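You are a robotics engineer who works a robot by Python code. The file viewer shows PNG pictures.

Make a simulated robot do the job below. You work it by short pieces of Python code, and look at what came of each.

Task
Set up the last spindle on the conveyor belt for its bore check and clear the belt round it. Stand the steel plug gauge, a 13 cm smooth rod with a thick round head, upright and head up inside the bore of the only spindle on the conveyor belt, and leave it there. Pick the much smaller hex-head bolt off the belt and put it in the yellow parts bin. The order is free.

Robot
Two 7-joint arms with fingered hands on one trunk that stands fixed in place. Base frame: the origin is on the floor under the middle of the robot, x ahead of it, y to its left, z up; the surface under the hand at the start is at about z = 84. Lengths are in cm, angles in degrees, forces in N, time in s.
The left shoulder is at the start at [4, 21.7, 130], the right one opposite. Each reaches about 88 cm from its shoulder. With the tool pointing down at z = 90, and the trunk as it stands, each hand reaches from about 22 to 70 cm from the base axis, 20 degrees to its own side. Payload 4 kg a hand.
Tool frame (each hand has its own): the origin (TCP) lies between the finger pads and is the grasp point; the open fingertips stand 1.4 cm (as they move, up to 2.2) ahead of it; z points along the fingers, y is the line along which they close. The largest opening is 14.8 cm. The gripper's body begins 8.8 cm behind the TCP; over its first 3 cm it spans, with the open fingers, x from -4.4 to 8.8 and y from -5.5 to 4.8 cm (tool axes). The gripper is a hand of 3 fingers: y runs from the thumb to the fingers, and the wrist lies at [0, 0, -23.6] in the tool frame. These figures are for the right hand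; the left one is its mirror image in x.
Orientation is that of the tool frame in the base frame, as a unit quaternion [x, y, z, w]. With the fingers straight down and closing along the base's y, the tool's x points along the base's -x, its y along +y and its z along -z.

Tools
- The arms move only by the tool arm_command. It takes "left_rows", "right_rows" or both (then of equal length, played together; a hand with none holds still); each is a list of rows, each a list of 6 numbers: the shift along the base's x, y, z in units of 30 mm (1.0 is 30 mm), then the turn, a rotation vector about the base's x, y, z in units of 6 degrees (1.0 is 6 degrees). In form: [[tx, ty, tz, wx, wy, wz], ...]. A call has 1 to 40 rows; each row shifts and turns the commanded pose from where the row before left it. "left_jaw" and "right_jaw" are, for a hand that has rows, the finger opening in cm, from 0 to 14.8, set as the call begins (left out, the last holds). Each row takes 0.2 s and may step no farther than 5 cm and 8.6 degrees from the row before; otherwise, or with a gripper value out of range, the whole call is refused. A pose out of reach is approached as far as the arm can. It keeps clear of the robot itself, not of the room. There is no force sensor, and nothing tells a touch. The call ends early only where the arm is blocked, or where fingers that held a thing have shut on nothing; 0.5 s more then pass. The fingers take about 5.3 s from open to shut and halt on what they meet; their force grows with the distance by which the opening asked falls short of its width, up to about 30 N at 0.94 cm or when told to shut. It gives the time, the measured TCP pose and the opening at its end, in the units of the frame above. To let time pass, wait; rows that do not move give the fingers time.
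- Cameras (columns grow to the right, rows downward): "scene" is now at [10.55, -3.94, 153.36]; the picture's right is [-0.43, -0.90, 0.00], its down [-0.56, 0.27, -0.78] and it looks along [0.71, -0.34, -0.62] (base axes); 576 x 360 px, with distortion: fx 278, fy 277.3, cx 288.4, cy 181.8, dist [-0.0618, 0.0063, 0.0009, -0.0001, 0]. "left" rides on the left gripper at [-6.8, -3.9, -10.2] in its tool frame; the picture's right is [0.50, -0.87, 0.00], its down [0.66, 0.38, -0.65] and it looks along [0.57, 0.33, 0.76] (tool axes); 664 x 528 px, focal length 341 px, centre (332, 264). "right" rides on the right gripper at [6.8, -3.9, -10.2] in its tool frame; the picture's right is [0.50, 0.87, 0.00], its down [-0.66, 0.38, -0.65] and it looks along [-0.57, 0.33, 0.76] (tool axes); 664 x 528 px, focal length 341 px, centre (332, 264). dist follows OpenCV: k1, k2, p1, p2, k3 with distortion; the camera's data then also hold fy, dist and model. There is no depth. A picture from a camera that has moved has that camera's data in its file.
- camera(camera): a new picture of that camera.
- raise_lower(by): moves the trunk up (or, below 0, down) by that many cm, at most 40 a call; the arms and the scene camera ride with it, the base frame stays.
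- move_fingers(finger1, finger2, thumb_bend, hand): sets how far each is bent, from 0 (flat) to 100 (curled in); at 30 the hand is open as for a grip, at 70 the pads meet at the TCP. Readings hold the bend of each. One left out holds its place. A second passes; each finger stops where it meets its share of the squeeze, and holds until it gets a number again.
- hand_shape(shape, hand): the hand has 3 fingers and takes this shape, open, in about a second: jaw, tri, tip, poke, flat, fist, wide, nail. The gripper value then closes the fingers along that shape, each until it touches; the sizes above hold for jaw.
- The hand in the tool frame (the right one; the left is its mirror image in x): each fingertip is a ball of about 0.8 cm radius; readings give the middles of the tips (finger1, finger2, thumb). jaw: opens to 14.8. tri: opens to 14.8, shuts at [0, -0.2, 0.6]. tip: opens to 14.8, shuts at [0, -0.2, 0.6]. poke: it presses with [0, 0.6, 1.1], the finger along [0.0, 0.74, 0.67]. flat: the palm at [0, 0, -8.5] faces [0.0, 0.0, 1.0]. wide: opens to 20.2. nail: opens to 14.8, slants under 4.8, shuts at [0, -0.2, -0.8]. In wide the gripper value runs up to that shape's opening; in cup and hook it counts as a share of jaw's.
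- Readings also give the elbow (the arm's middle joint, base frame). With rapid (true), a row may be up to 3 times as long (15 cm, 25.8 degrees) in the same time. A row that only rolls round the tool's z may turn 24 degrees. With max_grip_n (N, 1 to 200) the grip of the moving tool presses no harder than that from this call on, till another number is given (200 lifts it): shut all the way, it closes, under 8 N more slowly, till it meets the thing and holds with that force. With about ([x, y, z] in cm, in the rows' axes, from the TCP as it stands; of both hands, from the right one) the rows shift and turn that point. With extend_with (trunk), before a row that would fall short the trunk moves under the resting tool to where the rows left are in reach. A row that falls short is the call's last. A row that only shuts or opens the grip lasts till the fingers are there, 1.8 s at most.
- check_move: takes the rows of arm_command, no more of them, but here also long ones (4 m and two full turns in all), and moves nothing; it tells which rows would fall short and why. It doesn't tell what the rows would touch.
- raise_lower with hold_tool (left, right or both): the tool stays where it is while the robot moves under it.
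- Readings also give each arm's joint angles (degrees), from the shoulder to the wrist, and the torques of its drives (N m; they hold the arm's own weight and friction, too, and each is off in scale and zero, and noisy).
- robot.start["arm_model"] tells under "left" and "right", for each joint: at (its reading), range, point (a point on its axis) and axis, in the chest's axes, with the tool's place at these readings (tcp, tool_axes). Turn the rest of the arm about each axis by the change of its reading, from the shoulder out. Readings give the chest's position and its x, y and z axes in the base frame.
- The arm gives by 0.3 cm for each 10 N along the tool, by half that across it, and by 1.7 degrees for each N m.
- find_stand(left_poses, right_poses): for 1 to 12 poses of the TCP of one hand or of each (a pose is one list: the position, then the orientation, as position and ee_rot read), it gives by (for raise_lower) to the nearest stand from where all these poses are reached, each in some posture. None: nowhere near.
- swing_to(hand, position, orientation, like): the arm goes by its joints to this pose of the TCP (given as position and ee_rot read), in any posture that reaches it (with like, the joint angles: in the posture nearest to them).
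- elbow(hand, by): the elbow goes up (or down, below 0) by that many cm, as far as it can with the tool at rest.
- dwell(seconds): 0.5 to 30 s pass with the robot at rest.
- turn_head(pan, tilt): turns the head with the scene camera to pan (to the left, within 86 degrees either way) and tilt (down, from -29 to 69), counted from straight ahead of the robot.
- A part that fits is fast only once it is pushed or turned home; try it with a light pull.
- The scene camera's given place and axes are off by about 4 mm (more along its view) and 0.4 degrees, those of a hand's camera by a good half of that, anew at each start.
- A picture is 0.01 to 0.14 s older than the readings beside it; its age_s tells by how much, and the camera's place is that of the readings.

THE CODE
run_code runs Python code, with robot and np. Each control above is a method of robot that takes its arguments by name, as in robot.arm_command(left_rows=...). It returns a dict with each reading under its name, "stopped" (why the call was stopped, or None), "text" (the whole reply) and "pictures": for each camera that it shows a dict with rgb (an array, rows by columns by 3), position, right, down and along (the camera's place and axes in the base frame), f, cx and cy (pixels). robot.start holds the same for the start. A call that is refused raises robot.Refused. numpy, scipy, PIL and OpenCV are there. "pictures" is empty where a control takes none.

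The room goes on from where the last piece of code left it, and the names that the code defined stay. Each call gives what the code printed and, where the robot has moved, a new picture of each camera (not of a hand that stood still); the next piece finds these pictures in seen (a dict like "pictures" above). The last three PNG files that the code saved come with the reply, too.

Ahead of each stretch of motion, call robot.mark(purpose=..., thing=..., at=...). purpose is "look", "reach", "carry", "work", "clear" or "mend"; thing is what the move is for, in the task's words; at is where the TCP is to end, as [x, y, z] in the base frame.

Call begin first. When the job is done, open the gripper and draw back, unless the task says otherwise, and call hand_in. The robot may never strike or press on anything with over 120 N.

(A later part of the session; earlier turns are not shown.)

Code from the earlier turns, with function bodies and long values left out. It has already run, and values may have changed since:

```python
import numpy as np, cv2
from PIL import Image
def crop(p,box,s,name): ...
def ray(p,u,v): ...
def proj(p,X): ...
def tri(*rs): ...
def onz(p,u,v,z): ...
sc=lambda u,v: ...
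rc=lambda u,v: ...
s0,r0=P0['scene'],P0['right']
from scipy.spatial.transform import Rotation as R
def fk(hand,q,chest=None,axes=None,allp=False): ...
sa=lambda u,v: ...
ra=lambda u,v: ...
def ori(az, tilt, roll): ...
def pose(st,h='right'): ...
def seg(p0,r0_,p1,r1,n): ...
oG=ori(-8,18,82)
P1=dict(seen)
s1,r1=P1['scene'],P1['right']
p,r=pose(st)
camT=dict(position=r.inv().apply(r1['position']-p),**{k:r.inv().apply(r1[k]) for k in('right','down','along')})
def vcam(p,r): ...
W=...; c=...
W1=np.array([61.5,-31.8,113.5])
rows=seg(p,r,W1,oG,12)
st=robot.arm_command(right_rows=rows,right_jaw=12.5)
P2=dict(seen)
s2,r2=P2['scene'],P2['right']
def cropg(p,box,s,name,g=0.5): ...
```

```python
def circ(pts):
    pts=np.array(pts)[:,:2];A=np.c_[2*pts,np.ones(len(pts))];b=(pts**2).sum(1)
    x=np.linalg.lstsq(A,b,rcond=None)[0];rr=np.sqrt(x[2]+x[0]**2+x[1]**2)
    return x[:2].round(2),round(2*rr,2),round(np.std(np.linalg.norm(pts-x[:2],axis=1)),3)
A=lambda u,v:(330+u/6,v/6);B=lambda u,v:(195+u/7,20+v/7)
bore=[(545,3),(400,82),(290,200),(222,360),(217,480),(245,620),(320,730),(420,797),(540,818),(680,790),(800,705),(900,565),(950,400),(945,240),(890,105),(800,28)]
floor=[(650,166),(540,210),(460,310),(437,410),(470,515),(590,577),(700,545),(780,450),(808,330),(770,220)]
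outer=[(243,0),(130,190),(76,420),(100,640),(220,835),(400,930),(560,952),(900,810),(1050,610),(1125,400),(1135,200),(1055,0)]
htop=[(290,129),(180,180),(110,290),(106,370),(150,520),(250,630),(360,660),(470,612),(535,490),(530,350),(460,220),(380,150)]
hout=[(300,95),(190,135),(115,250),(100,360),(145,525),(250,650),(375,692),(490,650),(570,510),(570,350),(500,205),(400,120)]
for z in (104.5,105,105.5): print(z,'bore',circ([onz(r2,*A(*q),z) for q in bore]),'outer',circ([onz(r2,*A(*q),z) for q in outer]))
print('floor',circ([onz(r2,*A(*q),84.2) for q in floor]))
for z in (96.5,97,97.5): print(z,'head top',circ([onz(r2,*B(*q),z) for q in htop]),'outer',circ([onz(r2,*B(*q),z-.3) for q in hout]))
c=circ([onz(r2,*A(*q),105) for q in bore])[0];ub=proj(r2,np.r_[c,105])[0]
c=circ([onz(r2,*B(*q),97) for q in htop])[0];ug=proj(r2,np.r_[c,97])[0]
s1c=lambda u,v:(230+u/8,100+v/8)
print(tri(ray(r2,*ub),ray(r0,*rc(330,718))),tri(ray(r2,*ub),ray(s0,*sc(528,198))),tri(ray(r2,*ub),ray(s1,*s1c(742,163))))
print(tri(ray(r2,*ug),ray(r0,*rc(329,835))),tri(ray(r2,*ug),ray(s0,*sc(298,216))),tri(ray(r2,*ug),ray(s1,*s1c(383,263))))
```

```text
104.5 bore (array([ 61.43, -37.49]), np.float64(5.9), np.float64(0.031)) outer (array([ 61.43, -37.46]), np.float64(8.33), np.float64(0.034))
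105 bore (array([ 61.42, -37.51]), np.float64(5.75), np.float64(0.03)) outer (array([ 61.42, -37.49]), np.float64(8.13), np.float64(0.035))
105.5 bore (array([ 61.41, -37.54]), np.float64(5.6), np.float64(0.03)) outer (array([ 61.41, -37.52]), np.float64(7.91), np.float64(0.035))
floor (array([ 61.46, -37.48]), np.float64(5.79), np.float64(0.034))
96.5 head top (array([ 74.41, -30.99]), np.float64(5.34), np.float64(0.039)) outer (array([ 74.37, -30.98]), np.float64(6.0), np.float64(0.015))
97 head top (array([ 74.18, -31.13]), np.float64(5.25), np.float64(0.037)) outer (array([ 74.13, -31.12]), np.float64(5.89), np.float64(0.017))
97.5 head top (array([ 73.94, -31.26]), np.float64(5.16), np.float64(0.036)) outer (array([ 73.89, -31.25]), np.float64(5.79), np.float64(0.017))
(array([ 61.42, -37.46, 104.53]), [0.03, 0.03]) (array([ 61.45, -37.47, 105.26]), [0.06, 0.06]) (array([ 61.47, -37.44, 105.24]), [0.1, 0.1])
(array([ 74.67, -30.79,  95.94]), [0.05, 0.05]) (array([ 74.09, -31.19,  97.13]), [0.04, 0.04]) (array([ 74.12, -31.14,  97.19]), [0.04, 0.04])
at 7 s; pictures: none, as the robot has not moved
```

```python
cT=dict(camT,f=341.1,cx=332,cy=264)
n=np.array([.5,-.866,0]);e=np.array([.866,.5,0])
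for nm,uv,off in [('dip',(576,145),.85),('pip',(640,228),.95),('dip0',(590,137),.85),('pip0',(620,228),.95),('base',(600,470),.95)]:
    o,d=ray(cT,*uv);X=o+d*(off-o@n)/(d@n);print(nm,round(X@e,2),round(X[2],2))
from scipy.interpolate import CubicSpline
from scipy.spatial.transform import Slerp
def path(p0,r0_,wps,step=2.0,ang=6.,ease=True):
    P=np.array([p0]+[w[0] for w in wps],float);Rs=R.concatenate([r0_]+[w[1] for w in wps])
    L=[max(np.linalg.norm(P[i+1]-P[i])/step,np.degrees((Rs[i+1]*Rs[i].inv()).magnitude())/ang,1e-3) for i in range(len(P)-1)]
    t=np.r_[0,np.cumsum(L)];n=int(np.ceil(t[-1]))+(1 if ease else 0)
    w=np.ones(n)
    if ease and n>2: w[0]=w[-1]=.5
    u=np.r_[0,np.cumsum(w)]/w.sum()*t[-1];u[-1]=t[-1]
    pp=CubicSpline(t,P,bc_type='natural')(u);rr=Slerp(t,Rs)(u)
    rows=[list(map(float,np.r_[(pp[i+1]-pp[i])/3,np.degrees((rr[i+1]*rr[i].inv()).as_rotvec())/6])) for i in range(n)]
    return rows,pp,rr
SP=np.array([61.44,-37.48])
def handpts(rt):
    pts=[]
    for a in (30,150,270):
        e=np.array([np.cos(np.radians(a)),np.sin(np.radians(a)),0]);z=np.array([0,0,1])
        ch=[(rt,.6,.85),((rt+7.2)/2,-1.8,1),(6.8,-4.4,1.1),(4,-9,1.4),(3.5,-13,1.8)]
        for i in range(4):
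            for f in np.linspace(0,1,5):
                v=np.array(ch[i])*(1-f)+np.array(ch[i+1])*f;pts.append(np.r_[e*v[0]+z*v[1],v[2]])
    pts.append([6.8,-3.9,-11,2.2]);pts.append([0,0,-18,5]);pts.append([0,0,-23.6,6.5])
    return np.array(pts)
def dcyl(X,c,rad,z0,z1):
    dr=np.linalg.norm(X[:,:2]-c,axis=1)-rad;dz=np.maximum(X[:,2]-z1,z0-X[:,2])
    return np.where((dr<0)&(dz<0),np.maximum(dr,dz),np.hypot(np.maximum(dr,0),np.maximum(dz,0)))
def clr(pp,rr,rt):
    H=handpts(rt);out=[]
    for p_,r_ in zip(pp,rr):
        X=p_+r_.apply(H[:,:3]);out.append(round(float((np.minimum(dcyl(X,SP,4.2,84,105.1),dcyl(X,SP,4.9,84,100.8))-H[:,3]).min()),1))
    return out
p,r=pose(st)
rows,pp,rr=path(p,r,[([69.8,-30.6,110.3],oG),([72.1,-30.7,105.5],oG),([73.1,-30.9,101.5],oG),([74.07,-31.12,95.67],oG)])
print(clr(pp,rr,5.8));print(robot.check_move(right_rows=rows)['text'])
```

```text
dip 7.78 -1.62
pip 7.19 -5.01
dip0 8.14 -1.55
pip0 6.96 -4.84
base 4.62 -8.59
[6.2, 6.0, 5.6, 5.1, 4.3, 3.4, 2.6, 2.1, 1.6, 1.3, 1.0, 1.4, 1.1, 1.2, 1.4]
every row is in reach
right fingertips at the last pose, as now bent (base frame): [[70.1, -36.7, 93.8], [71.7, -24.6, 93.8], [80.8, -32.0, 97.1]]
at 7 s; pictures: scene
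```

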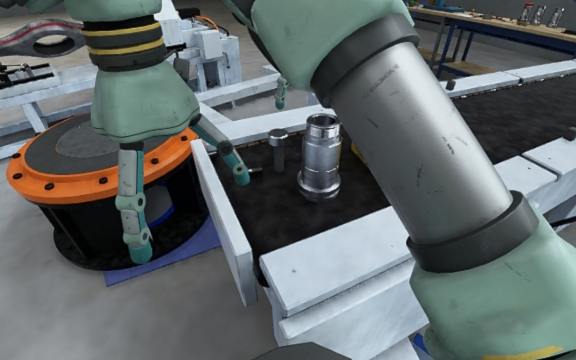

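```python
def handpts(rt):
    pts=[]
    for a in (30,150,270):
        e=np.array([np.cos(np.radians(a)),np.sin(np.radians(a)),0]);z=np.array([0,0,1])
        ch=[(rt,.6,.85),(rt+1.2,-1.5,1),(7.2,-5,1.15),(4.6,-8.6,1.3),(3.5,-13,1.8)]
        for i in range(4):
            for f in np.linspace(0,1,5):
                v=np.array(ch[i])*(1-f)+np.array(ch[i+1])*f;pts.append(np.r_[e*v[0]+z*v[1],v[2]])
    pts.append([6.8,-3.9,-11,2.2]);pts.append([0,0,-18,5]);pts.append([0,0,-23.6,6.5])
    return np.array(pts)
SH=np.array([3.87,-21.75,110.9])
G=np.array([74.07,-31.12,95.67])
for az,t in [(-8,18),(0,18),(7,18.5),(15,19.5),(22,20.5)]:
    o=ori(az,t,az+90)
    rows,pp,rr=path(p,r,[([69.8,-30.6,110.3],o),([72.1,-30.7,105.5],o),([73.1,-30.9,101.5],o),(G,o)])
    print(az,t,np.linalg.norm(G-23.6*o.apply([0,0,1])-SH).round(2),clr(pp,rr,5.5),robot.check_move(right_rows=rows)['text'][:100])
```

```text
-8 18 63.94 [6.2, 6.1, 5.6, 5.1, 4.4, 3.5, 2.8, 2.1, 1.4, 1.0, 0.6, 0.8, 0.9, 0.7, 0.8] every row is in reach
right fingertips at the last pose, as now bent (base frame): [[70.1, -36.7, 93
0 18 64.01 [6.2, 6.1, 5.6, 5.1, 4.4, 3.7, 3.1, 2.6, 2.0, 1.7, 1.3, 1.6, 1.5, 1.5, 1.6] every row is in reach
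right fingertips at the last pose, as now bent (base frame): [[70.9, -37.2, 93
7 18.5 64.0 [6.2, 6.0, 5.6, 5.1, 4.4, 3.8, 3.5, 3.0, 2.6, 2.3, 2.0, 2.3, 2.2, 2.2, 2.2] every row is in reach
right fingertips at the last pose, as now bent (base frame): [[71.7, -37.5, 93
15 19.5 64.01 [6.2, 6.0, 5.6, 5.1, 4.4, 4.1, 4.0, 3.7, 3.4, 3.1, 3.0, 3.0, 3.0, 2.6, 2.4] every row is in reach
right fingertips at the last pose, as now bent (base frame): [[72.6, -37.8, 93
22 20.5 64.14 [6.2, 6.1, 5.7, 5.3, 4.7, 4.4, 4.5, 4.3, 4.1, 3.9, 3.8, 3.6, 3.3, 2.9, 2.7] every row is in reach
right fingertips at the last pose, as now bent (base frame): [[73.5, -37.9, 93
at 7 s; pictures: scene
```

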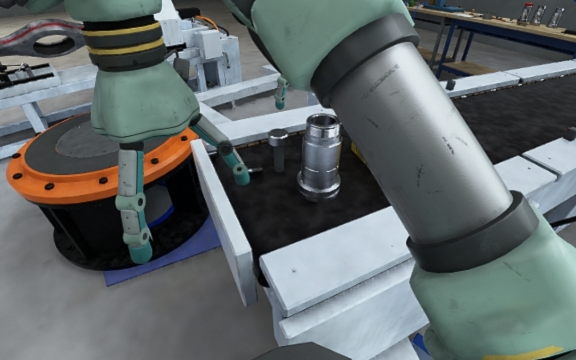

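```python
oG0=oG;oG=ori(7,18.5,97)
cmd=[W1.copy(),oG0]
def brief(st):
    for k in ('t','stopped','right_position','right_ee_rot','right_width','right_bend','right_fingertips','right_joint angles','right_joint torques','right_elbow','chest position'): print(k,st.get(k))
    z=pose(st)[1].apply([0,0,1]);print('tilt',np.degrees(np.arccos(-z[2])).round(1),'az',np.degrees(np.arctan2(z[1],z[0])).round(1))
def go(wps,step=2.0,ang=6.,**kw):
    global st
    p,r=pose(st)
    rows,pp,rr=path(p,r,wps,step,ang)
    c=robot.check_move(right_rows=rows)
    if 'every row is in reach' not in c['text']: print('NOT MOVED',c['text']);return False
    st=robot.arm_command(right_rows=rows,**kw);brief(st);return True
go([([69.8,-30.6,110.3],ori(3,18.4,93)),([72.1,-30.7,105.5],oG),([73.2,-30.9,101.0],oG)],right_jaw=9.8)
```

```text
t 9.9
stopped None
right_position [73.62, -31.04, 100.77]
right_ee_rot [0.739, -0.655, 0.107, -0.12]
right_width 9.73
right_bend [44.0, 44.0, 44.0]
right_fingertips [[4.88, 2.83, 0.61], [-4.9, 2.77, 0.57], [-0.02, -5.78, 0.6]]
right_joint angles [108.7, -2.7, 123.9, 33.4, 37.3, 86.9, -58.5]
right_joint torques [22.62, -0.63, -3.62, -3.36, 0.1, -0.32, 0.04]
right_elbow [39.41, -22.34, 121.07]
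chest position [0.46, -0.09, 111.98]
tilt 18.5 az 6.7
at 10 s; pictures: scene, right
```

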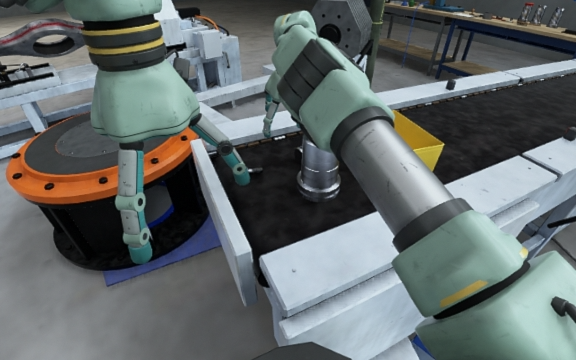

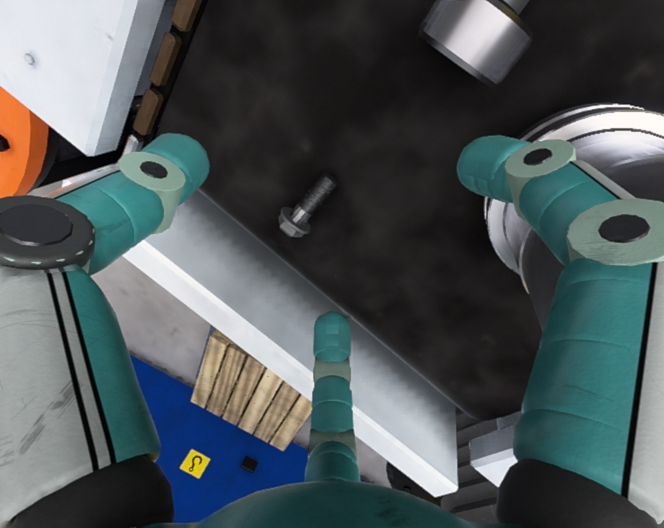

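```python
P3=dict(seen); s3,r3=P3['scene'],P3['right']
r3b=robot.camera(camera='right')['pictures']['right']
print({k:v for k,v in r3.items() if k!='rgb'})
for uv in [(422,35),(495,85),(531,40),(475,35),(515,3)]: print(uv,onz(r3,*uv,87))
print('old gauge',proj(r3,np.array([[74.15,-31.13,97],[74.15,-31.13,84]])))
print('bolt',onz(r3,290,226,85.2),onz(r3,329,182,84.8), 'before',onz(r2,*B(425,965),85.2),onz(r2,*B(530,660),84.8))
cropg(r3b,(332,0,664,300),3,'a.png',.7)
cropg(s3,(240,70,400,220),7,'b.png',.7)
```

```text
{'position': array([ 74.76, -37.7 , 111.73]), 'right': array([-0.7552, -0.5949, -0.2753]), 'down': array([-0.6409,  0.5821,  0.5006]), 'along': array([-0.1376,  0.5545, -0.8207]), 'f': 341.1, 'cx': 332.0, 'cy': 264.0, 'age_s': 0.044}
(422, 35) [ 76.64 -37.56  87.  ]
(495, 85) [ 71.46 -38.42  87.  ]
(531, 40) [ 71.79 -41.    87.  ]
(475, 35) [ 74.29 -39.37  87.  ]
(515, 3) [ 73.8  -41.54  87.  ]
old gauge [[345.09860619 195.88115733]
 [385.91461377 139.5079967 ]]
bolt [ 75.6  -19.98  85.2 ] [ 75.42 -25.66  84.8 ] before [ 75.71 -20.21  85.2 ] [ 75.54 -25.8   84.8 ]
at 10 s; pictures: a.png, b.png
```

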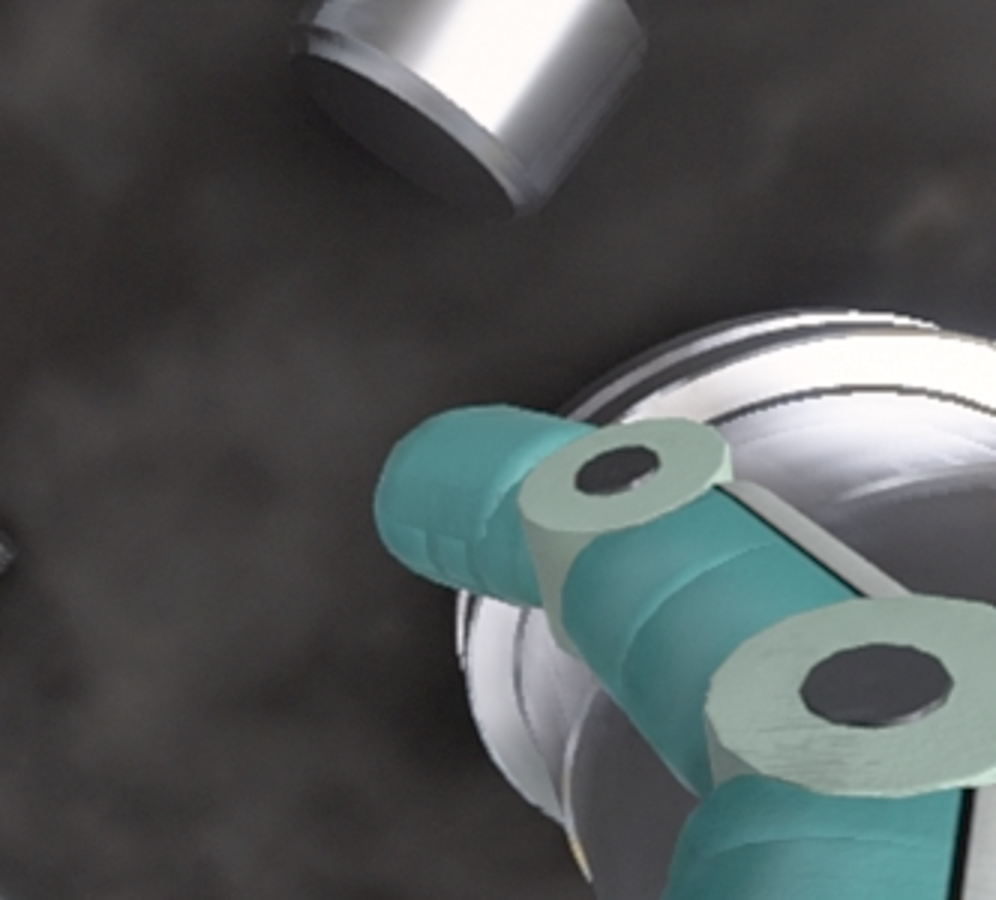

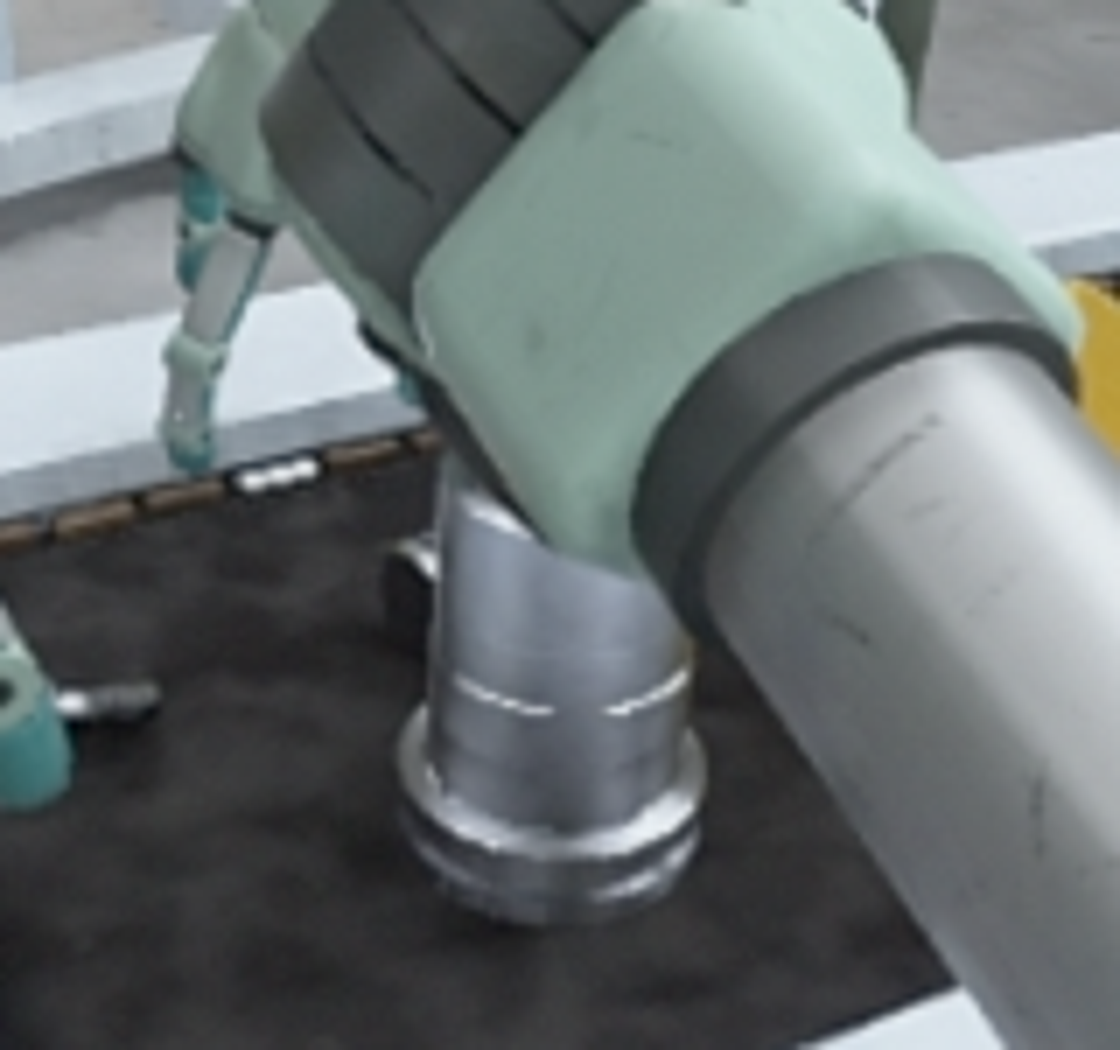

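```python
import time
ims=[]
for i in range(4):
    q=robot.camera(camera='right');ims.append(q['pictures']['right']);print(q['text'][:80]);time.sleep(.7)
Image.fromarray(np.vstack([np.hstack([ims[0]['rgb'][:200],ims[1]['rgb'][:200]]),np.hstack([ims[2]['rgb'][:200],ims[3]['rgb'][:200]])])).save('a.png')
s4=robot.camera(camera='scene')['pictures']['scene']
cropg(s4,(240,70,460,220),5,'b.png',.7)
```

```text
taken
taken
taken
taken
at 10 s; pictures: a.png, b.png
```

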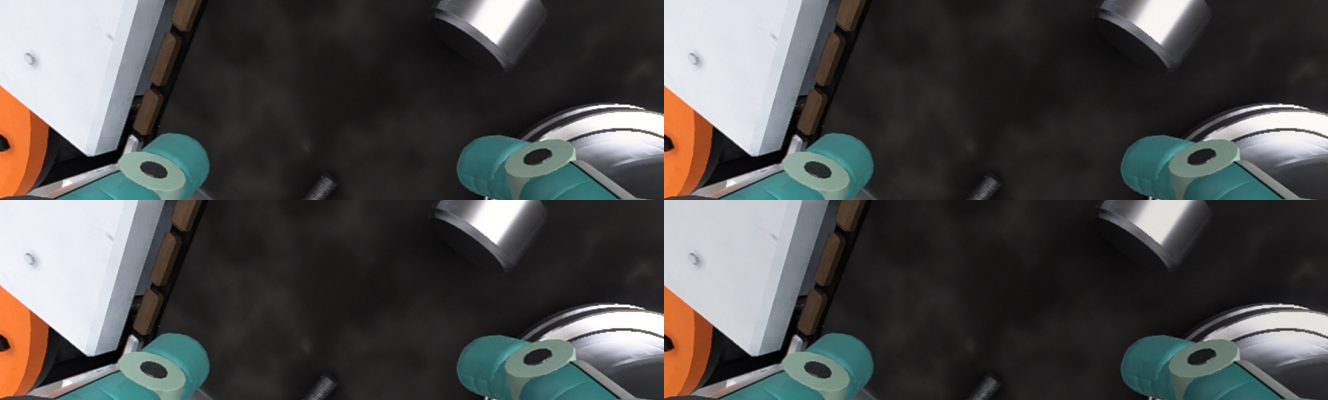

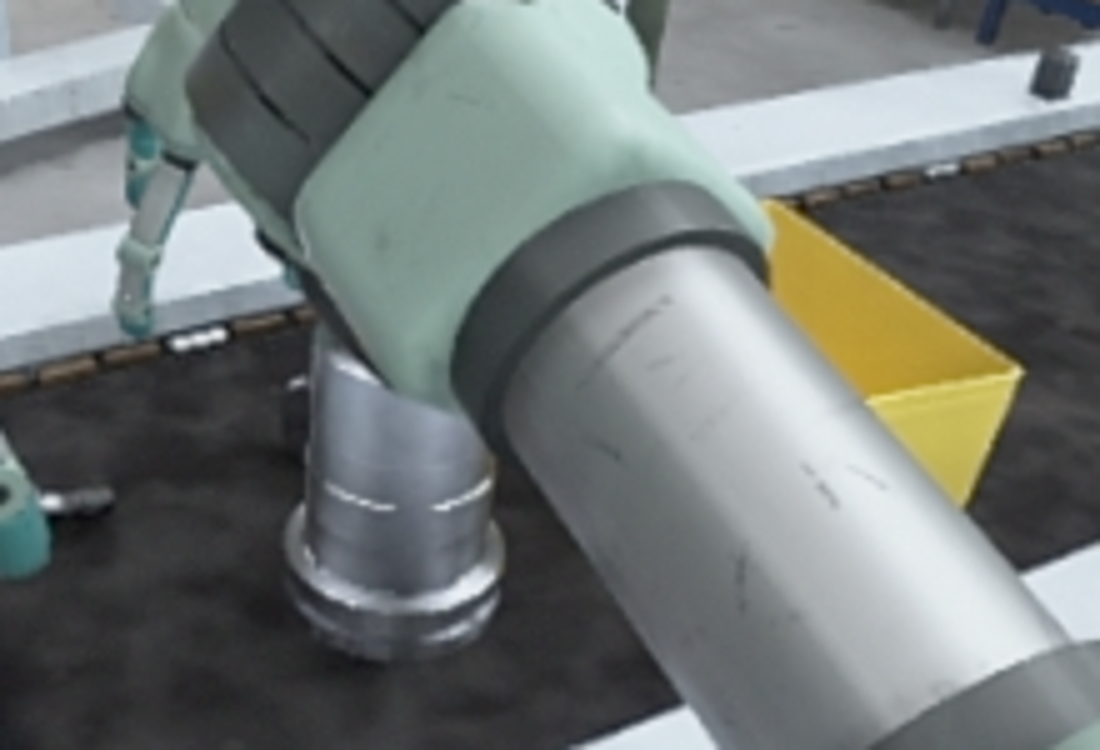

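```python
r4=dict(ims[-1]);r4['rgb']=np.mean([i['rgb'] for i in ims],0).astype(np.uint8)
cropg(r4,(265,160,355,250),11,'a.png',.6)
def ortho(p,z,x0,x1,y0,y1,s=40,g=.6,name=None,grid=1):
    ys=np.arange(y1,y0,-1/s);xs=np.arange(x1,x0,-1/s)
    X,Y=np.meshgrid(xs,ys,indexing='ij');Q=np.stack([X,Y,np.full_like(X,z)],-1).reshape(-1,3)-p['position']
    d=Q@p['along'];a=Q@p['right']/d;b=Q@p['down']/d
    if 'dist' in p:
        k=p['dist'];q=a*a+b*b;m=1+k[0]*q+k[1]*q*q;a,b=a*m+2*k[2]*a*b+k[3]*(q+2*a*a),b*m+k[2]*(q+2*b*b)+2*k[3]*a*b
    u=(a*p['f']+p['cx']-.5).reshape(X.shape).astype(np.float32);v=(b*p.get('fy',p['f'])+p['cy']-.5).reshape(X.shape).astype(np.float32)
    im=cv2.remap((255*(p['rgb']/255.)**g).astype(np.uint8),u,v,cv2.INTER_CUBIC)
    for x in range(int(x0),int(x1)+1,grid):
        for y in range(int(y0),int(y1)+1,grid): cv2.circle(im,(int((y1-y)*s),int((x1-x)*s)),1,(0,255,0),-1)
        cv2.putText(im,str(x),(0,int((x1-x)*s)+4),0,.4,(255,255,0))
    for y in range(int(y0),int(y1)+1,grid): cv2.putText(im,str(y),(int((y1-y)*s)-14,12),0,.4,(255,255,0))
    if name: Image.fromarray(im).save(name)
    return im
Image.fromarray(np.vstack([ortho(q,85.1,72,79,-29,-17,60) for q in (r2,r4)])).save('b.png')
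print(r4['position'])
print('far rail mark',tri(ray(r2,68,88),ray(r4,29.5,59.5)))
print('foot',[ (z,circ([onz(r2,*B(*q),z) for q in [(745,260),(790,300),(805,360),(790,415),(745,455)]])) for z in (83.5,84,84.5)])
```

```text
[ 74.77 -37.69 111.73]
far rail mark (array([ 98.43, -18.74,  89.05]), [0.04, 0.04])
foot [(83.5, (array([ 74.39, -31.06]), np.float64(2.81), np.float64(0.013))), (84, (array([ 74.23, -31.15]), np.float64(2.77), np.float64(0.016))), (84.5, (array([ 74.07, -31.24]), np.float64(2.75), np.float64(0.015)))]
at 10 s; pictures: a.png, b.png
```

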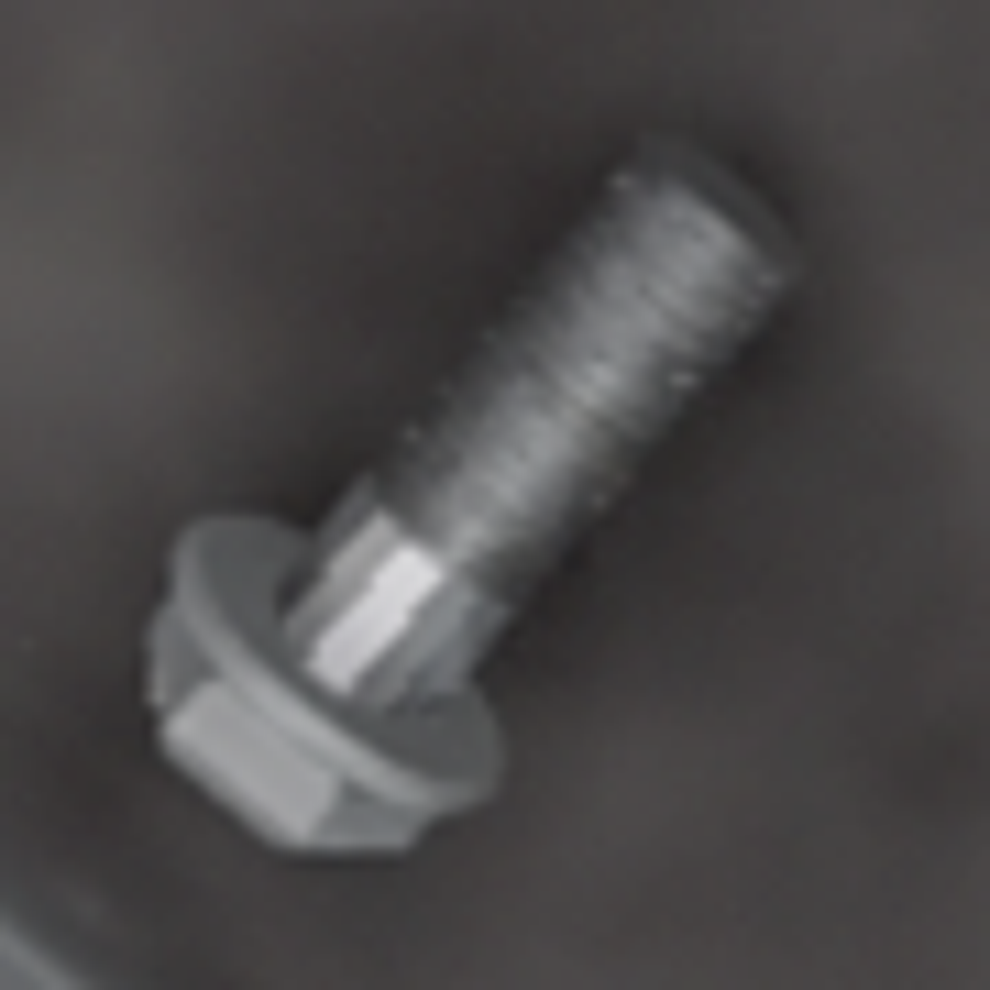

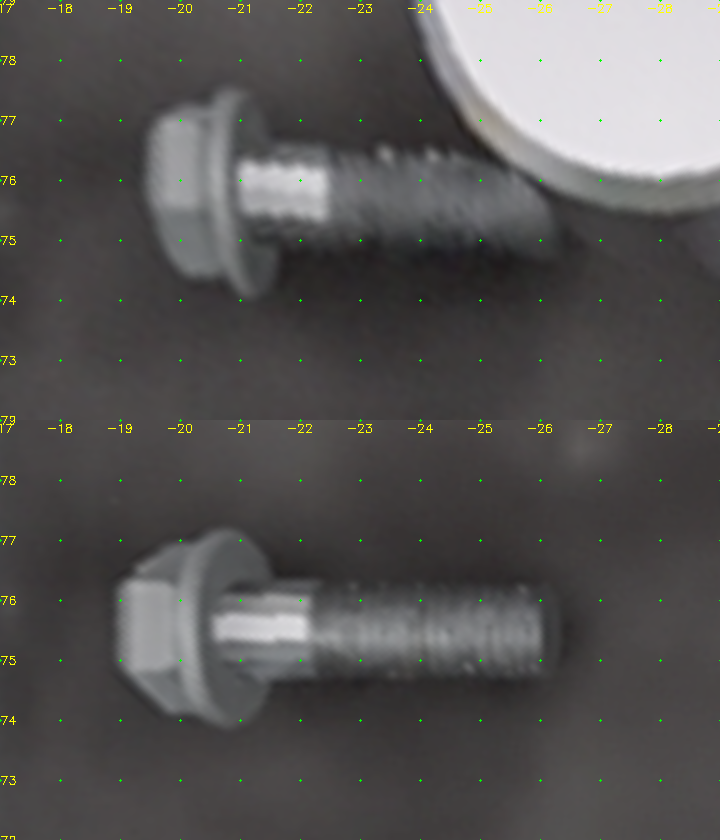

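```python
oB=ori(0,18.7,180)
p,r=pose(st)
wps=[([74.3,-25,97],ori(3,18.7,140)),([75.1,-21.4,90.5],oB)]
rows,pp,rr=path(p,r,wps+[([75.3,-21.15,86.4],oB)],ang=7.5)
print(clr(pp,rr,5));c=robot.check_move(right_rows=rows);print(c['text'])
if 'every row is in reach' in c['text']:
    robot.mark(purpose='reach',thing='hex-head bolt',at=[75.3,-21.15,86.5])
    go(wps,ang=7.5,right_jaw=5.4)
```

```text
[2.5, 3.0, 3.8, 4.8, 5.8, 6.8, 7.7, 8.3, 8.4, 8.3, 8.2, 8.1, 7.9, 8.0, 7.5, 7.3]
every row is in reach
right fingertips at the last pose, as now bent (base frame): [[79.7, -23.7, 87.4], [70.4, -23.8, 84.3], [75.0, -15.2, 85.8]]
t 14.4
stopped None
right_position [74.62, -21.2, 90.59]
right_ee_rot [0.987, 0.002, 0.16, 0.001]
right_width 5.33
right_bend [56.0, 55.0, 56.0]
right_fingertips [[3.06, 1.59, 0.56], [-2.99, 1.71, 0.54], [0.02, -3.48, 0.57]]
right_joint angles [104.3, -11.8, 140.0, 40.2, 31.2, 65.8, -125.5]
right_joint torques [23.55, -0.11, -3.65, -4.49, -0.02, -0.24, 0.12]
right_elbow [39.5, -15.66, 117.71]
chest position [0.63, -0.07, 112.0]
tilt 18.4 az -0.2
at 14 s; pictures: scene, right
```

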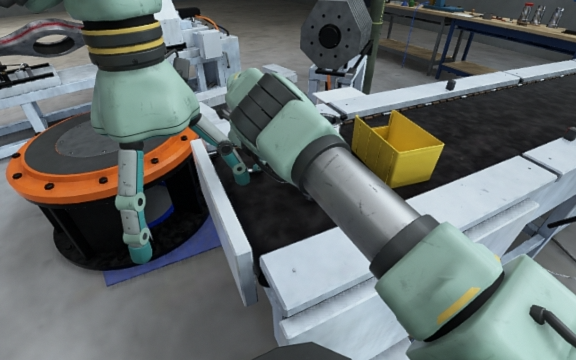

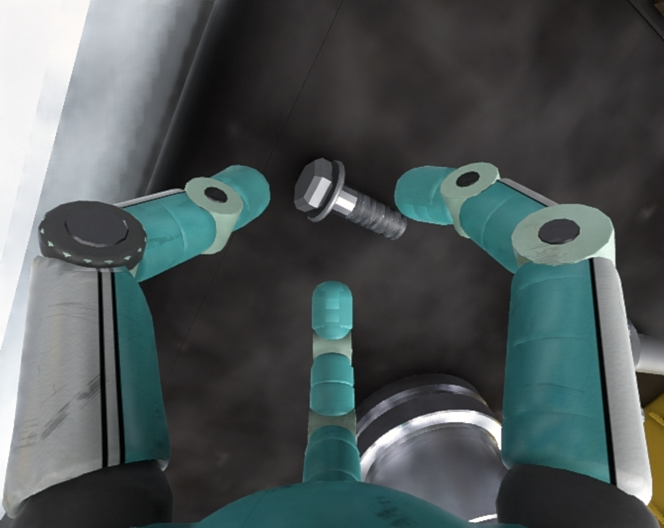

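```python
r5=seen['right'];s5=seen['scene']
p,r=pose(st)
print(r.inv().apply(r5['position']-p), r5['position'])
im=ortho(r5,85.8,71,80,-28,-16,70,.8,name='a.png')
cropg(r5,(564,280,664,480),5,'b.png',.7)
print(onz(r5,660,355,86.3),onz(r5,638,350,86.8))
```

```text
[  6.71495696  -4.07766411 -10.27560745] [ 77.73 -17.08 102.45]
[ 76.22 -49.31  86.3 ] [ 75.85 -46.04  86.8 ]
at 14 s; pictures: a.png, b.png
```

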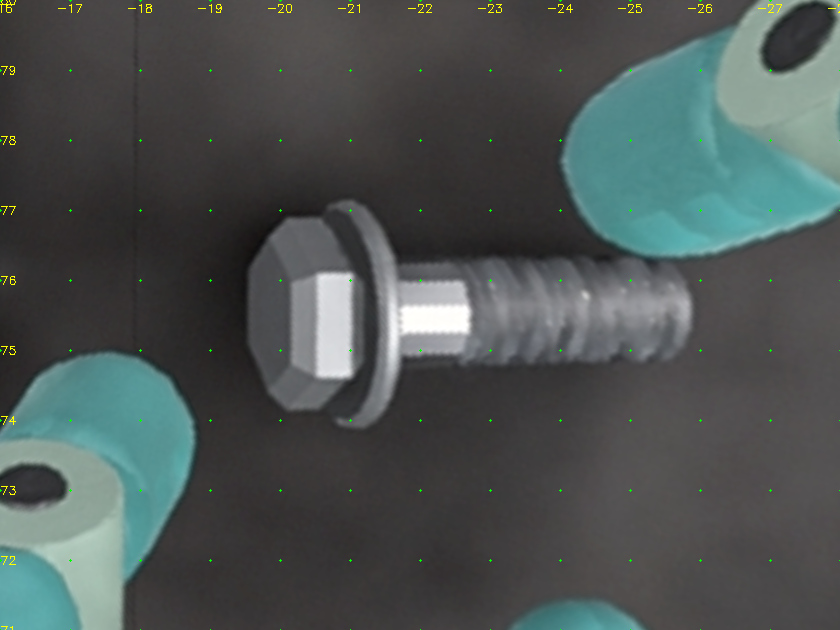

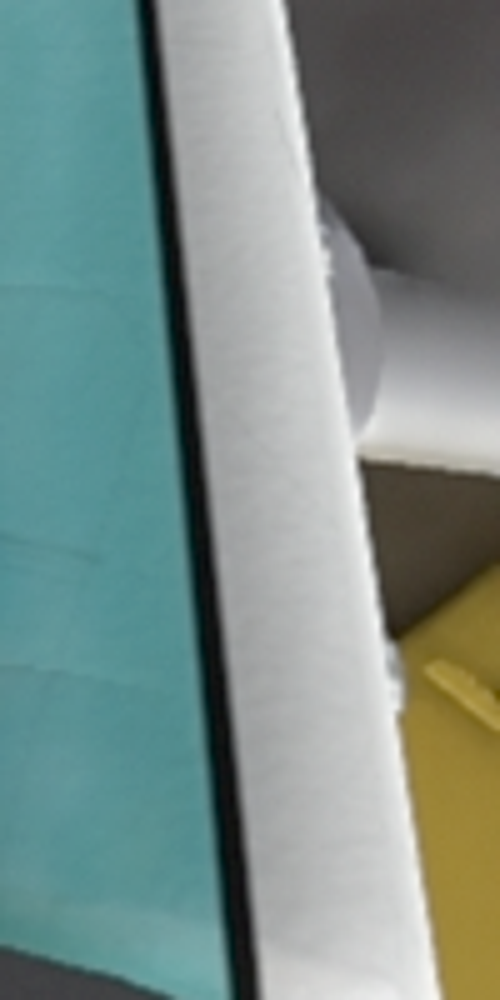

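```python
robot.mark(purpose='reach',thing='hex-head bolt',at=[75.27,-21.2,86.4])
p,r=pose(st)
go([([75.27,-21.2,86.65],r)],step=1.0)
st=robot.arm_command(right_rows=[[0,0,0,0,0,0]]*2+[[0,0,-0.02,0,0,0]]*4+[[0,0,0,0,0,0]]*3,right_jaw=0,max_grip_n=12)
brief(st)
```

```text
t 15.9
stopped None
right_position [75.25, -21.26, 86.68]
right_ee_rot [0.987, 0.002, 0.16, 0.002]
right_width 5.33
right_bend [56.0, 55.0, 56.0]
right_fingertips [[3.06, 1.59, 0.56], [-2.99, 1.71, 0.54], [0.02, -3.48, 0.57]]
right_joint angles [98.7, -10.3, 139.0, 34.3, 31.7, 64.5, -122.9]
right_joint torques [23.32, -0.54, -2.86, -4.29, 0.11, -0.38, 0.06]
right_elbow [40.32, -17.07, 114.1]
chest position [0.65, -0.08, 112.0]
tilt 18.4 az -0.6
t 19.2
stopped None
right_position [75.24, -21.09, 86.55]
right_ee_rot [0.987, 0.001, 0.161, 0.002]
right_width 1.66
right_bend [67.0, 67.0, 65.0]
right_fingertips [[0.97, 0.83, 0.58], [-1.12, 0.74, 0.55], [0.03, -1.63, 0.65]]
right_joint angles [98.6, -10.3, 139.0, 34.4, 31.8, 64.2, -122.9]
right_joint torques [21.85, -0.43, -2.45, -3.45, -0.01, -0.14, 0.02]
right_elbow [40.08, -16.73, 113.88]
chest position [0.6, -0.07, 112.0]
tilt 18.5 az -0.7
at 19 s; pictures: scene, right
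```

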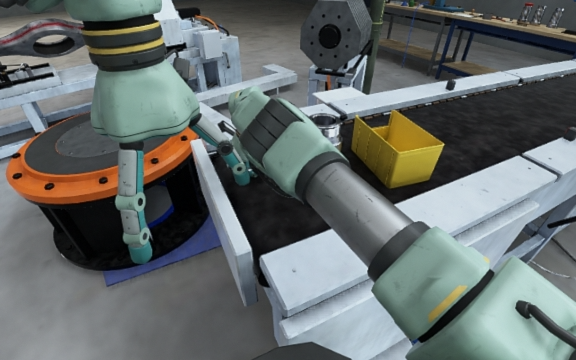

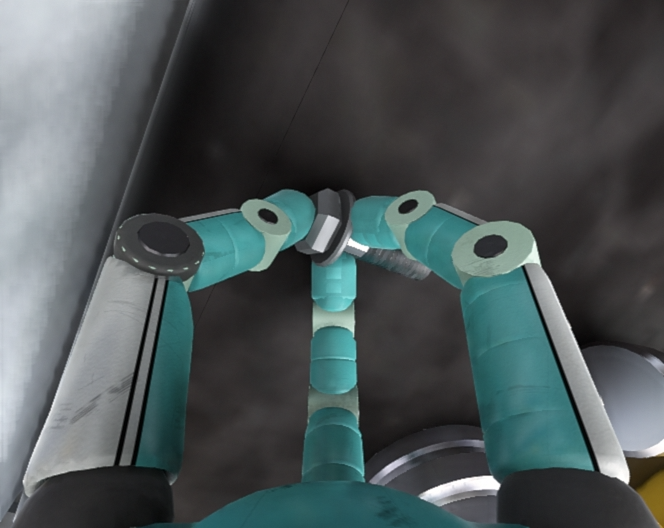

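```python
r6=seen['right']
robot.mark(purpose='carry',thing='hex-head bolt',at=[61,-63.5,88])
p,r=pose(st)
go([([74.8,-21.2,91.5],r)],step=1.0)
r7=robot.camera(camera='right')['pictures']['right']
Image.fromarray(np.vstack([q['rgb'][170:300,250:460] for q in (r6,r7)])).resize((210*4,260*4),Image.BICUBIC).save('a.png')
```

```text
t 20.9
stopped None
right_position [74.78, -21.31, 91.34]
right_ee_rot [0.987, 0.001, 0.161, 0.001]
right_width 1.62
right_bend [67.0, 67.0, 65.0]
right_fingertips [[1.14, 0.72, 0.44], [-1.3, 0.78, 0.5], [0.02, -1.59, 0.56]]
right_joint angles [104.1, -11.4, 138.6, 38.1, 31.0, 68.1, -125.5]
right_joint torques [24.29, 0.71, -3.88, -4.97, -0.04, -0.26, 0.07]
right_elbow [39.78, -16.45, 117.63]
chest position [0.65, -0.08, 112.0]
tilt 18.5 az -0.3
at 21 s; pictures: scene, right, a.png
```

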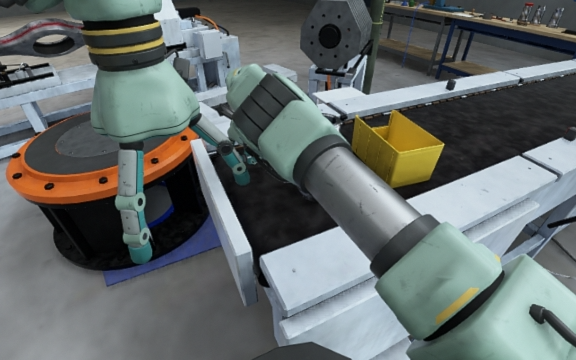

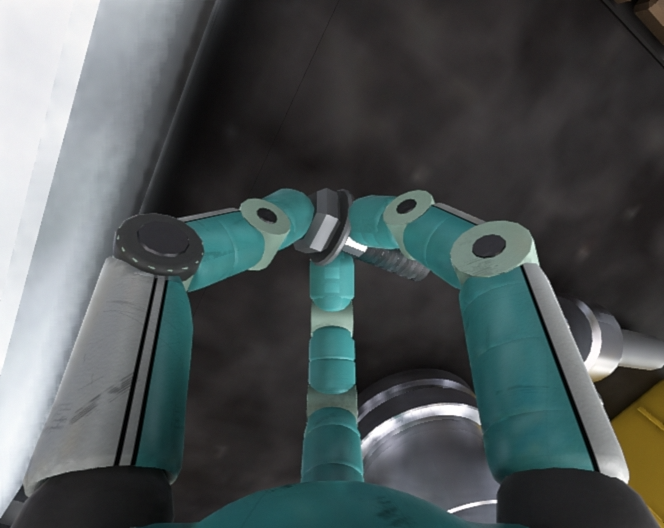

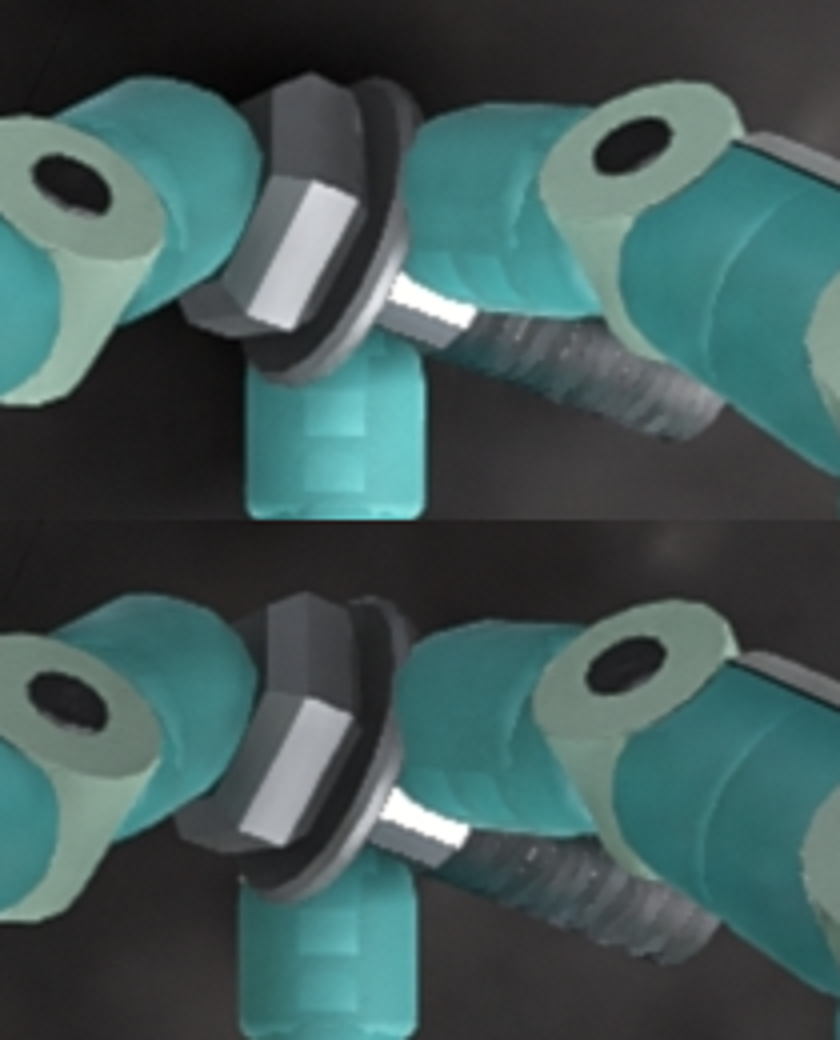

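```python
for nm,uv,off in [('pip9.7',(624,228),.95),('pip5.3',(559,230),.95),('pip1.6',(488,246),.95),('dip5.3',(468,179),.85),('dip1.6',(406,206),.85)]:
    o,d=ray(cT,*uv);X=o+d*(off-o@n)/(d@n);print(nm,round(X@e,2),round(X[2],2))
p,r=pose(st)
wps=[([72.5,-23,103],ori(-2,18.5,179)),([69.5,-32,109.5],ori(-8,18,177)),([66.5,-44,109.5],ori(-14,17.5,174))]
rows,pp,rr=path(p,r,wps,step=3)
print(clr(pp,rr,2))
robot.mark(purpose='carry',thing='hex-head bolt',at=[60,-65,88])
go(wps,step=3)
```

```text
pip9.7 7.0 -4.88
pip5.3 6.13 -4.32
pip1.6 4.78 -4.0
dip5.3 5.22 -0.96
dip1.6 3.29 -0.88
[7.8, 7.7, 7.5, 7.1, 6.9, 5.7, 4.9, 4.8, 4.5, 3.6, 3.2, 3.2, 3.7, 3.9]
t 24.1
stopped None
right_position [66.57, -44.37, 109.53]
right_ee_rot [0.987, -0.051, 0.149, 0.027]
right_width 1.56
right_bend [67.0, 67.0, 65.0]
right_fingertips [[1.25, 0.67, 0.45], [-1.26, 0.71, 0.55], [0.02, -1.59, 0.56]]
right_joint angles [121.1, 4.6, 124.5, 42.6, 24.0, 90.0, -149.4]
right_joint torques [21.97, -3.54, -4.18, -4.5, 0.13, -0.27, 0.09]
right_elbow [35.86, -27.3, 128.24]
chest position [0.57, -0.19, 112.08]
tilt 17.4 az -13.2
at 24 s; pictures: scene, right
```

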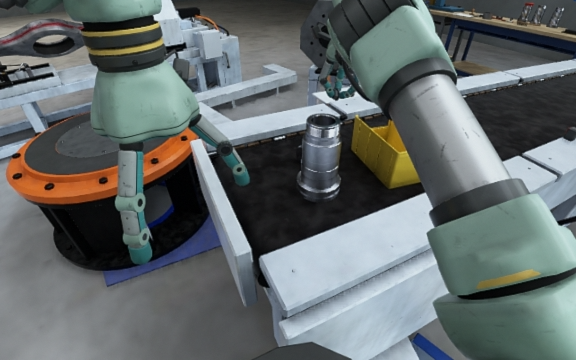

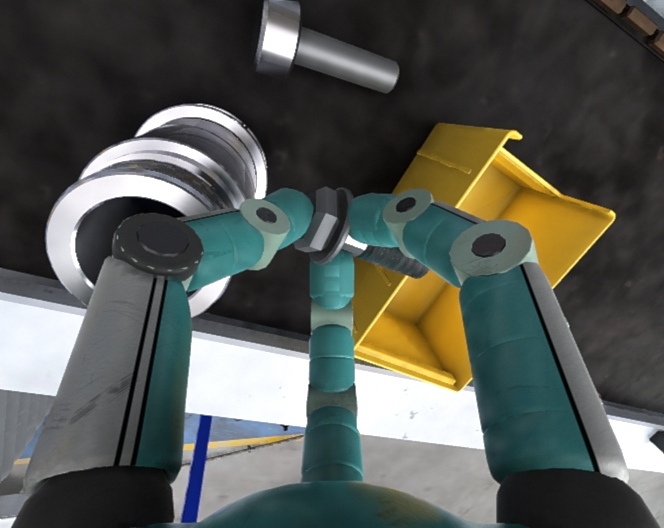

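```python
r8=seen['right'];s8=seen['scene']
print(r8['position'])
ortho(r8,86.6,52,82,-62,-28,32,.8,name='a.png',grid=2)
print('bin tip',tri(ray(r8,515,133),ray(r0,172,267)))
print('near left',tri(ray(r8,354,352),ray(r0,238,170)))
print('near right',tri(ray(r8,458,391),ray(r0,128,101)))
for uv in [(515,133),(615,213),(458,391),(354,352)]: print(onz(r8,*uv,96.3))
ortho(r8,96.3,46,80,-78,-50,30,.9,name='b.png',grid=2)
```

```text
[ 70.21 -40.13 121.06]
bin tip (array([ 74.98, -58.9 ,  95.79]), [0.04, 0.04])
near left (array([ 51.86, -55.18,  95.92]), [0.07, 0.07])
near right (array([ 49.74, -69.67,  96.11]), [0.15, 0.15])
[ 74.91 -58.56  96.3 ]
[ 73.06 -72.49  96.3 ]
[ 49.88 -69.26  96.3 ]
[ 52.15 -55.03  96.3 ]
at 24 s; pictures: a.png, b.png
```

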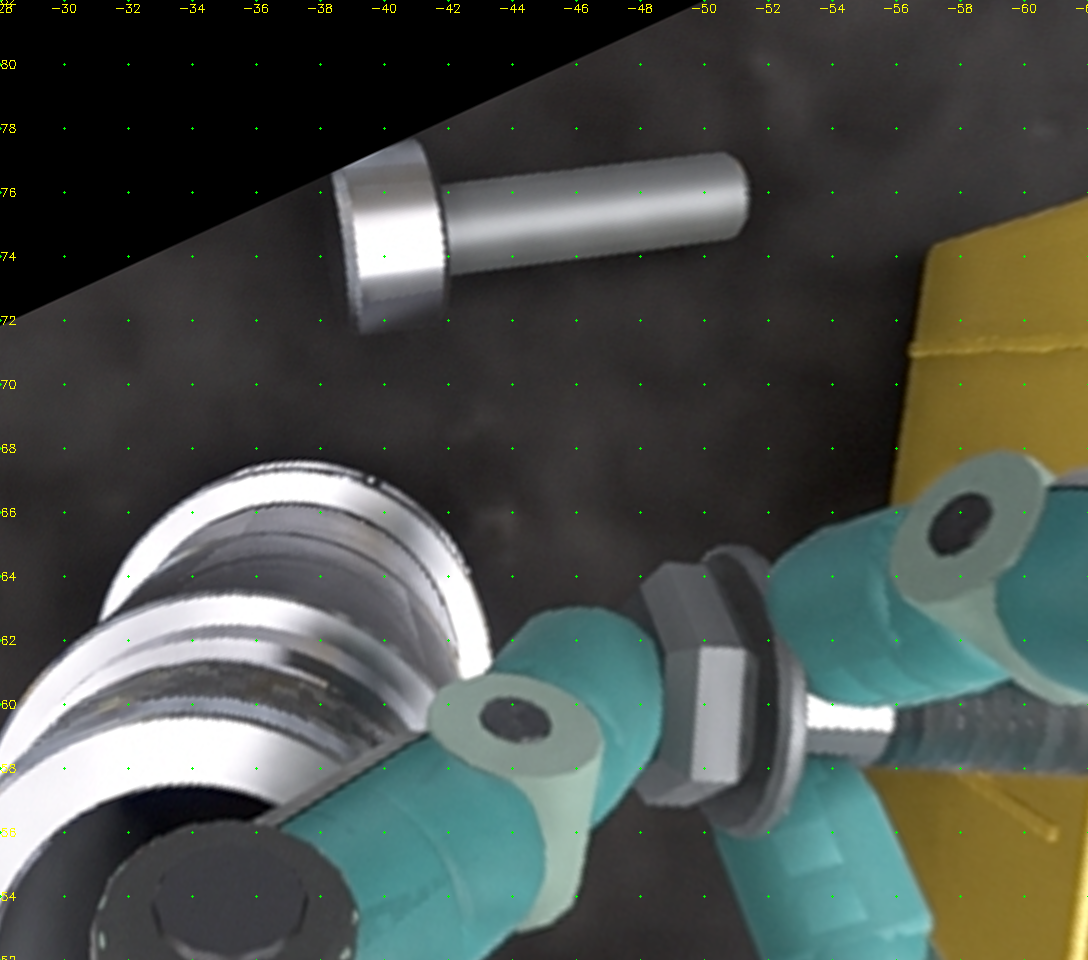

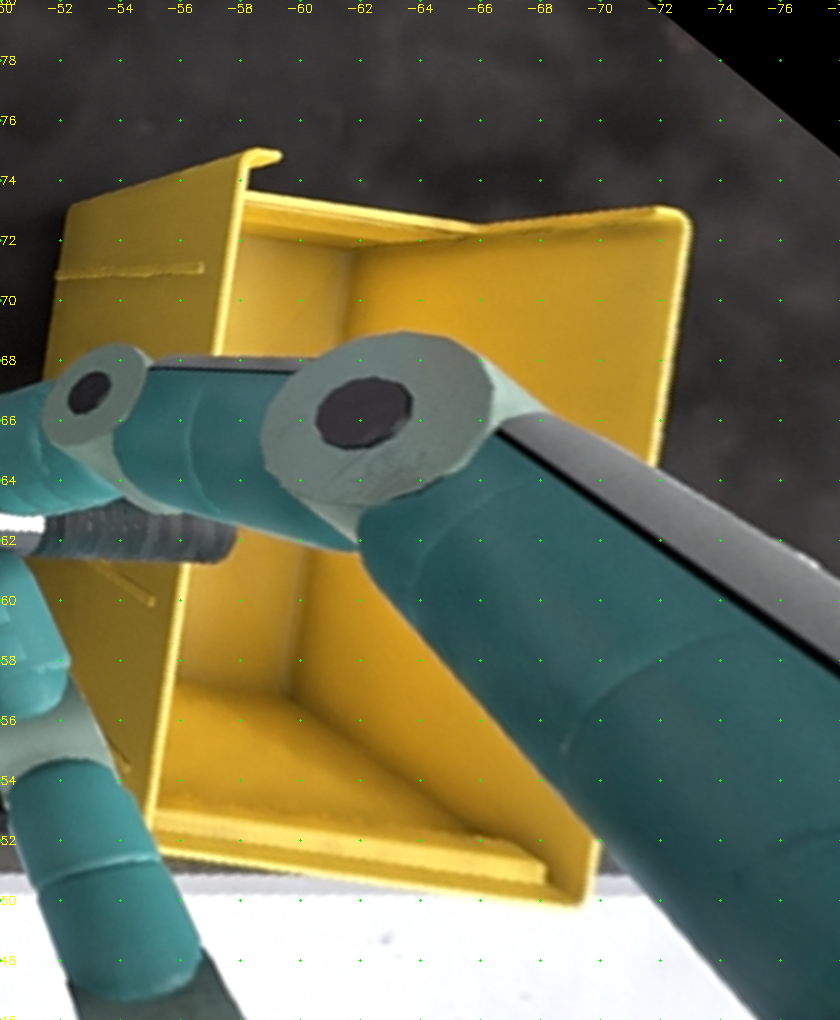

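```python
oBin=ori(-14,26.5,171)
p,r=pose(st)
wps=[([62.8,-56,106],ori(-14,23,172.5)),([62.3,-64.9,99.8],oBin)]
rows,pp,rr=path(p,r,wps,step=3)
rows2,_,_=path(pp[-1],oBin,[([63,-65.3,87.5],oBin)])
print(clr(pp,rr,2),pp.round(1));c=robot.check_move(right_rows=rows+rows2);print(c['text'])
if 'every row is in reach' in c['text']:
    robot.mark(purpose='carry',thing='hex-head bolt',at=[63,-65.3,87.5])
    go(wps,step=3)
```

```text
[4.1, 4.4, 5.4, 6.0, 6.6, 7.6, 9.1, 11.0, 13.2, 14.1] [[ 66.6 -44.4 109.5]
 [ 66.  -45.8 109.2]
 [ 65.  -48.5 108.6]
 [ 64.1 -51.2 107.9]
 [ 63.3 -53.9 106.9]
 [ 62.7 -56.5 105.8]
 [ 62.4 -58.9 104.3]
 [ 62.3 -61.4 102.6]
 [ 62.3 -63.7 100.7]
 [ 62.3 -64.9  99.8]]
every row is in reach
right fingertips at the last pose, as now bent (base frame): [[64.1, -65.9, 87.5], [62.0, -65.5, 86.5], [63.5, -63.4, 86.8]]
t 27.6
stopped None
right_position [62.23, -64.5, 99.73]
right_ee_rot [0.97, -0.075, 0.226, 0.035]
right_width 1.58
right_bend [67.0, 67.0, 65.0]
right_fingertips [[1.25, 0.67, 0.45], [-1.2, 0.6, 0.49], [0.02, -1.59, 0.56]]
right_joint angles [114.9, 27.9, 130.5, 38.1, 33.9, 71.2, -159.8]
right_joint torques [18.65, -6.59, -2.99, -5.65, 0.27, -0.18, 0.12]
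right_elbow [33.09, -40.74, 122.34]
chest position [0.5, -0.25, 112.09]
tilt 26.5 az -13.2
at 28 s; pictures: scene, right
```

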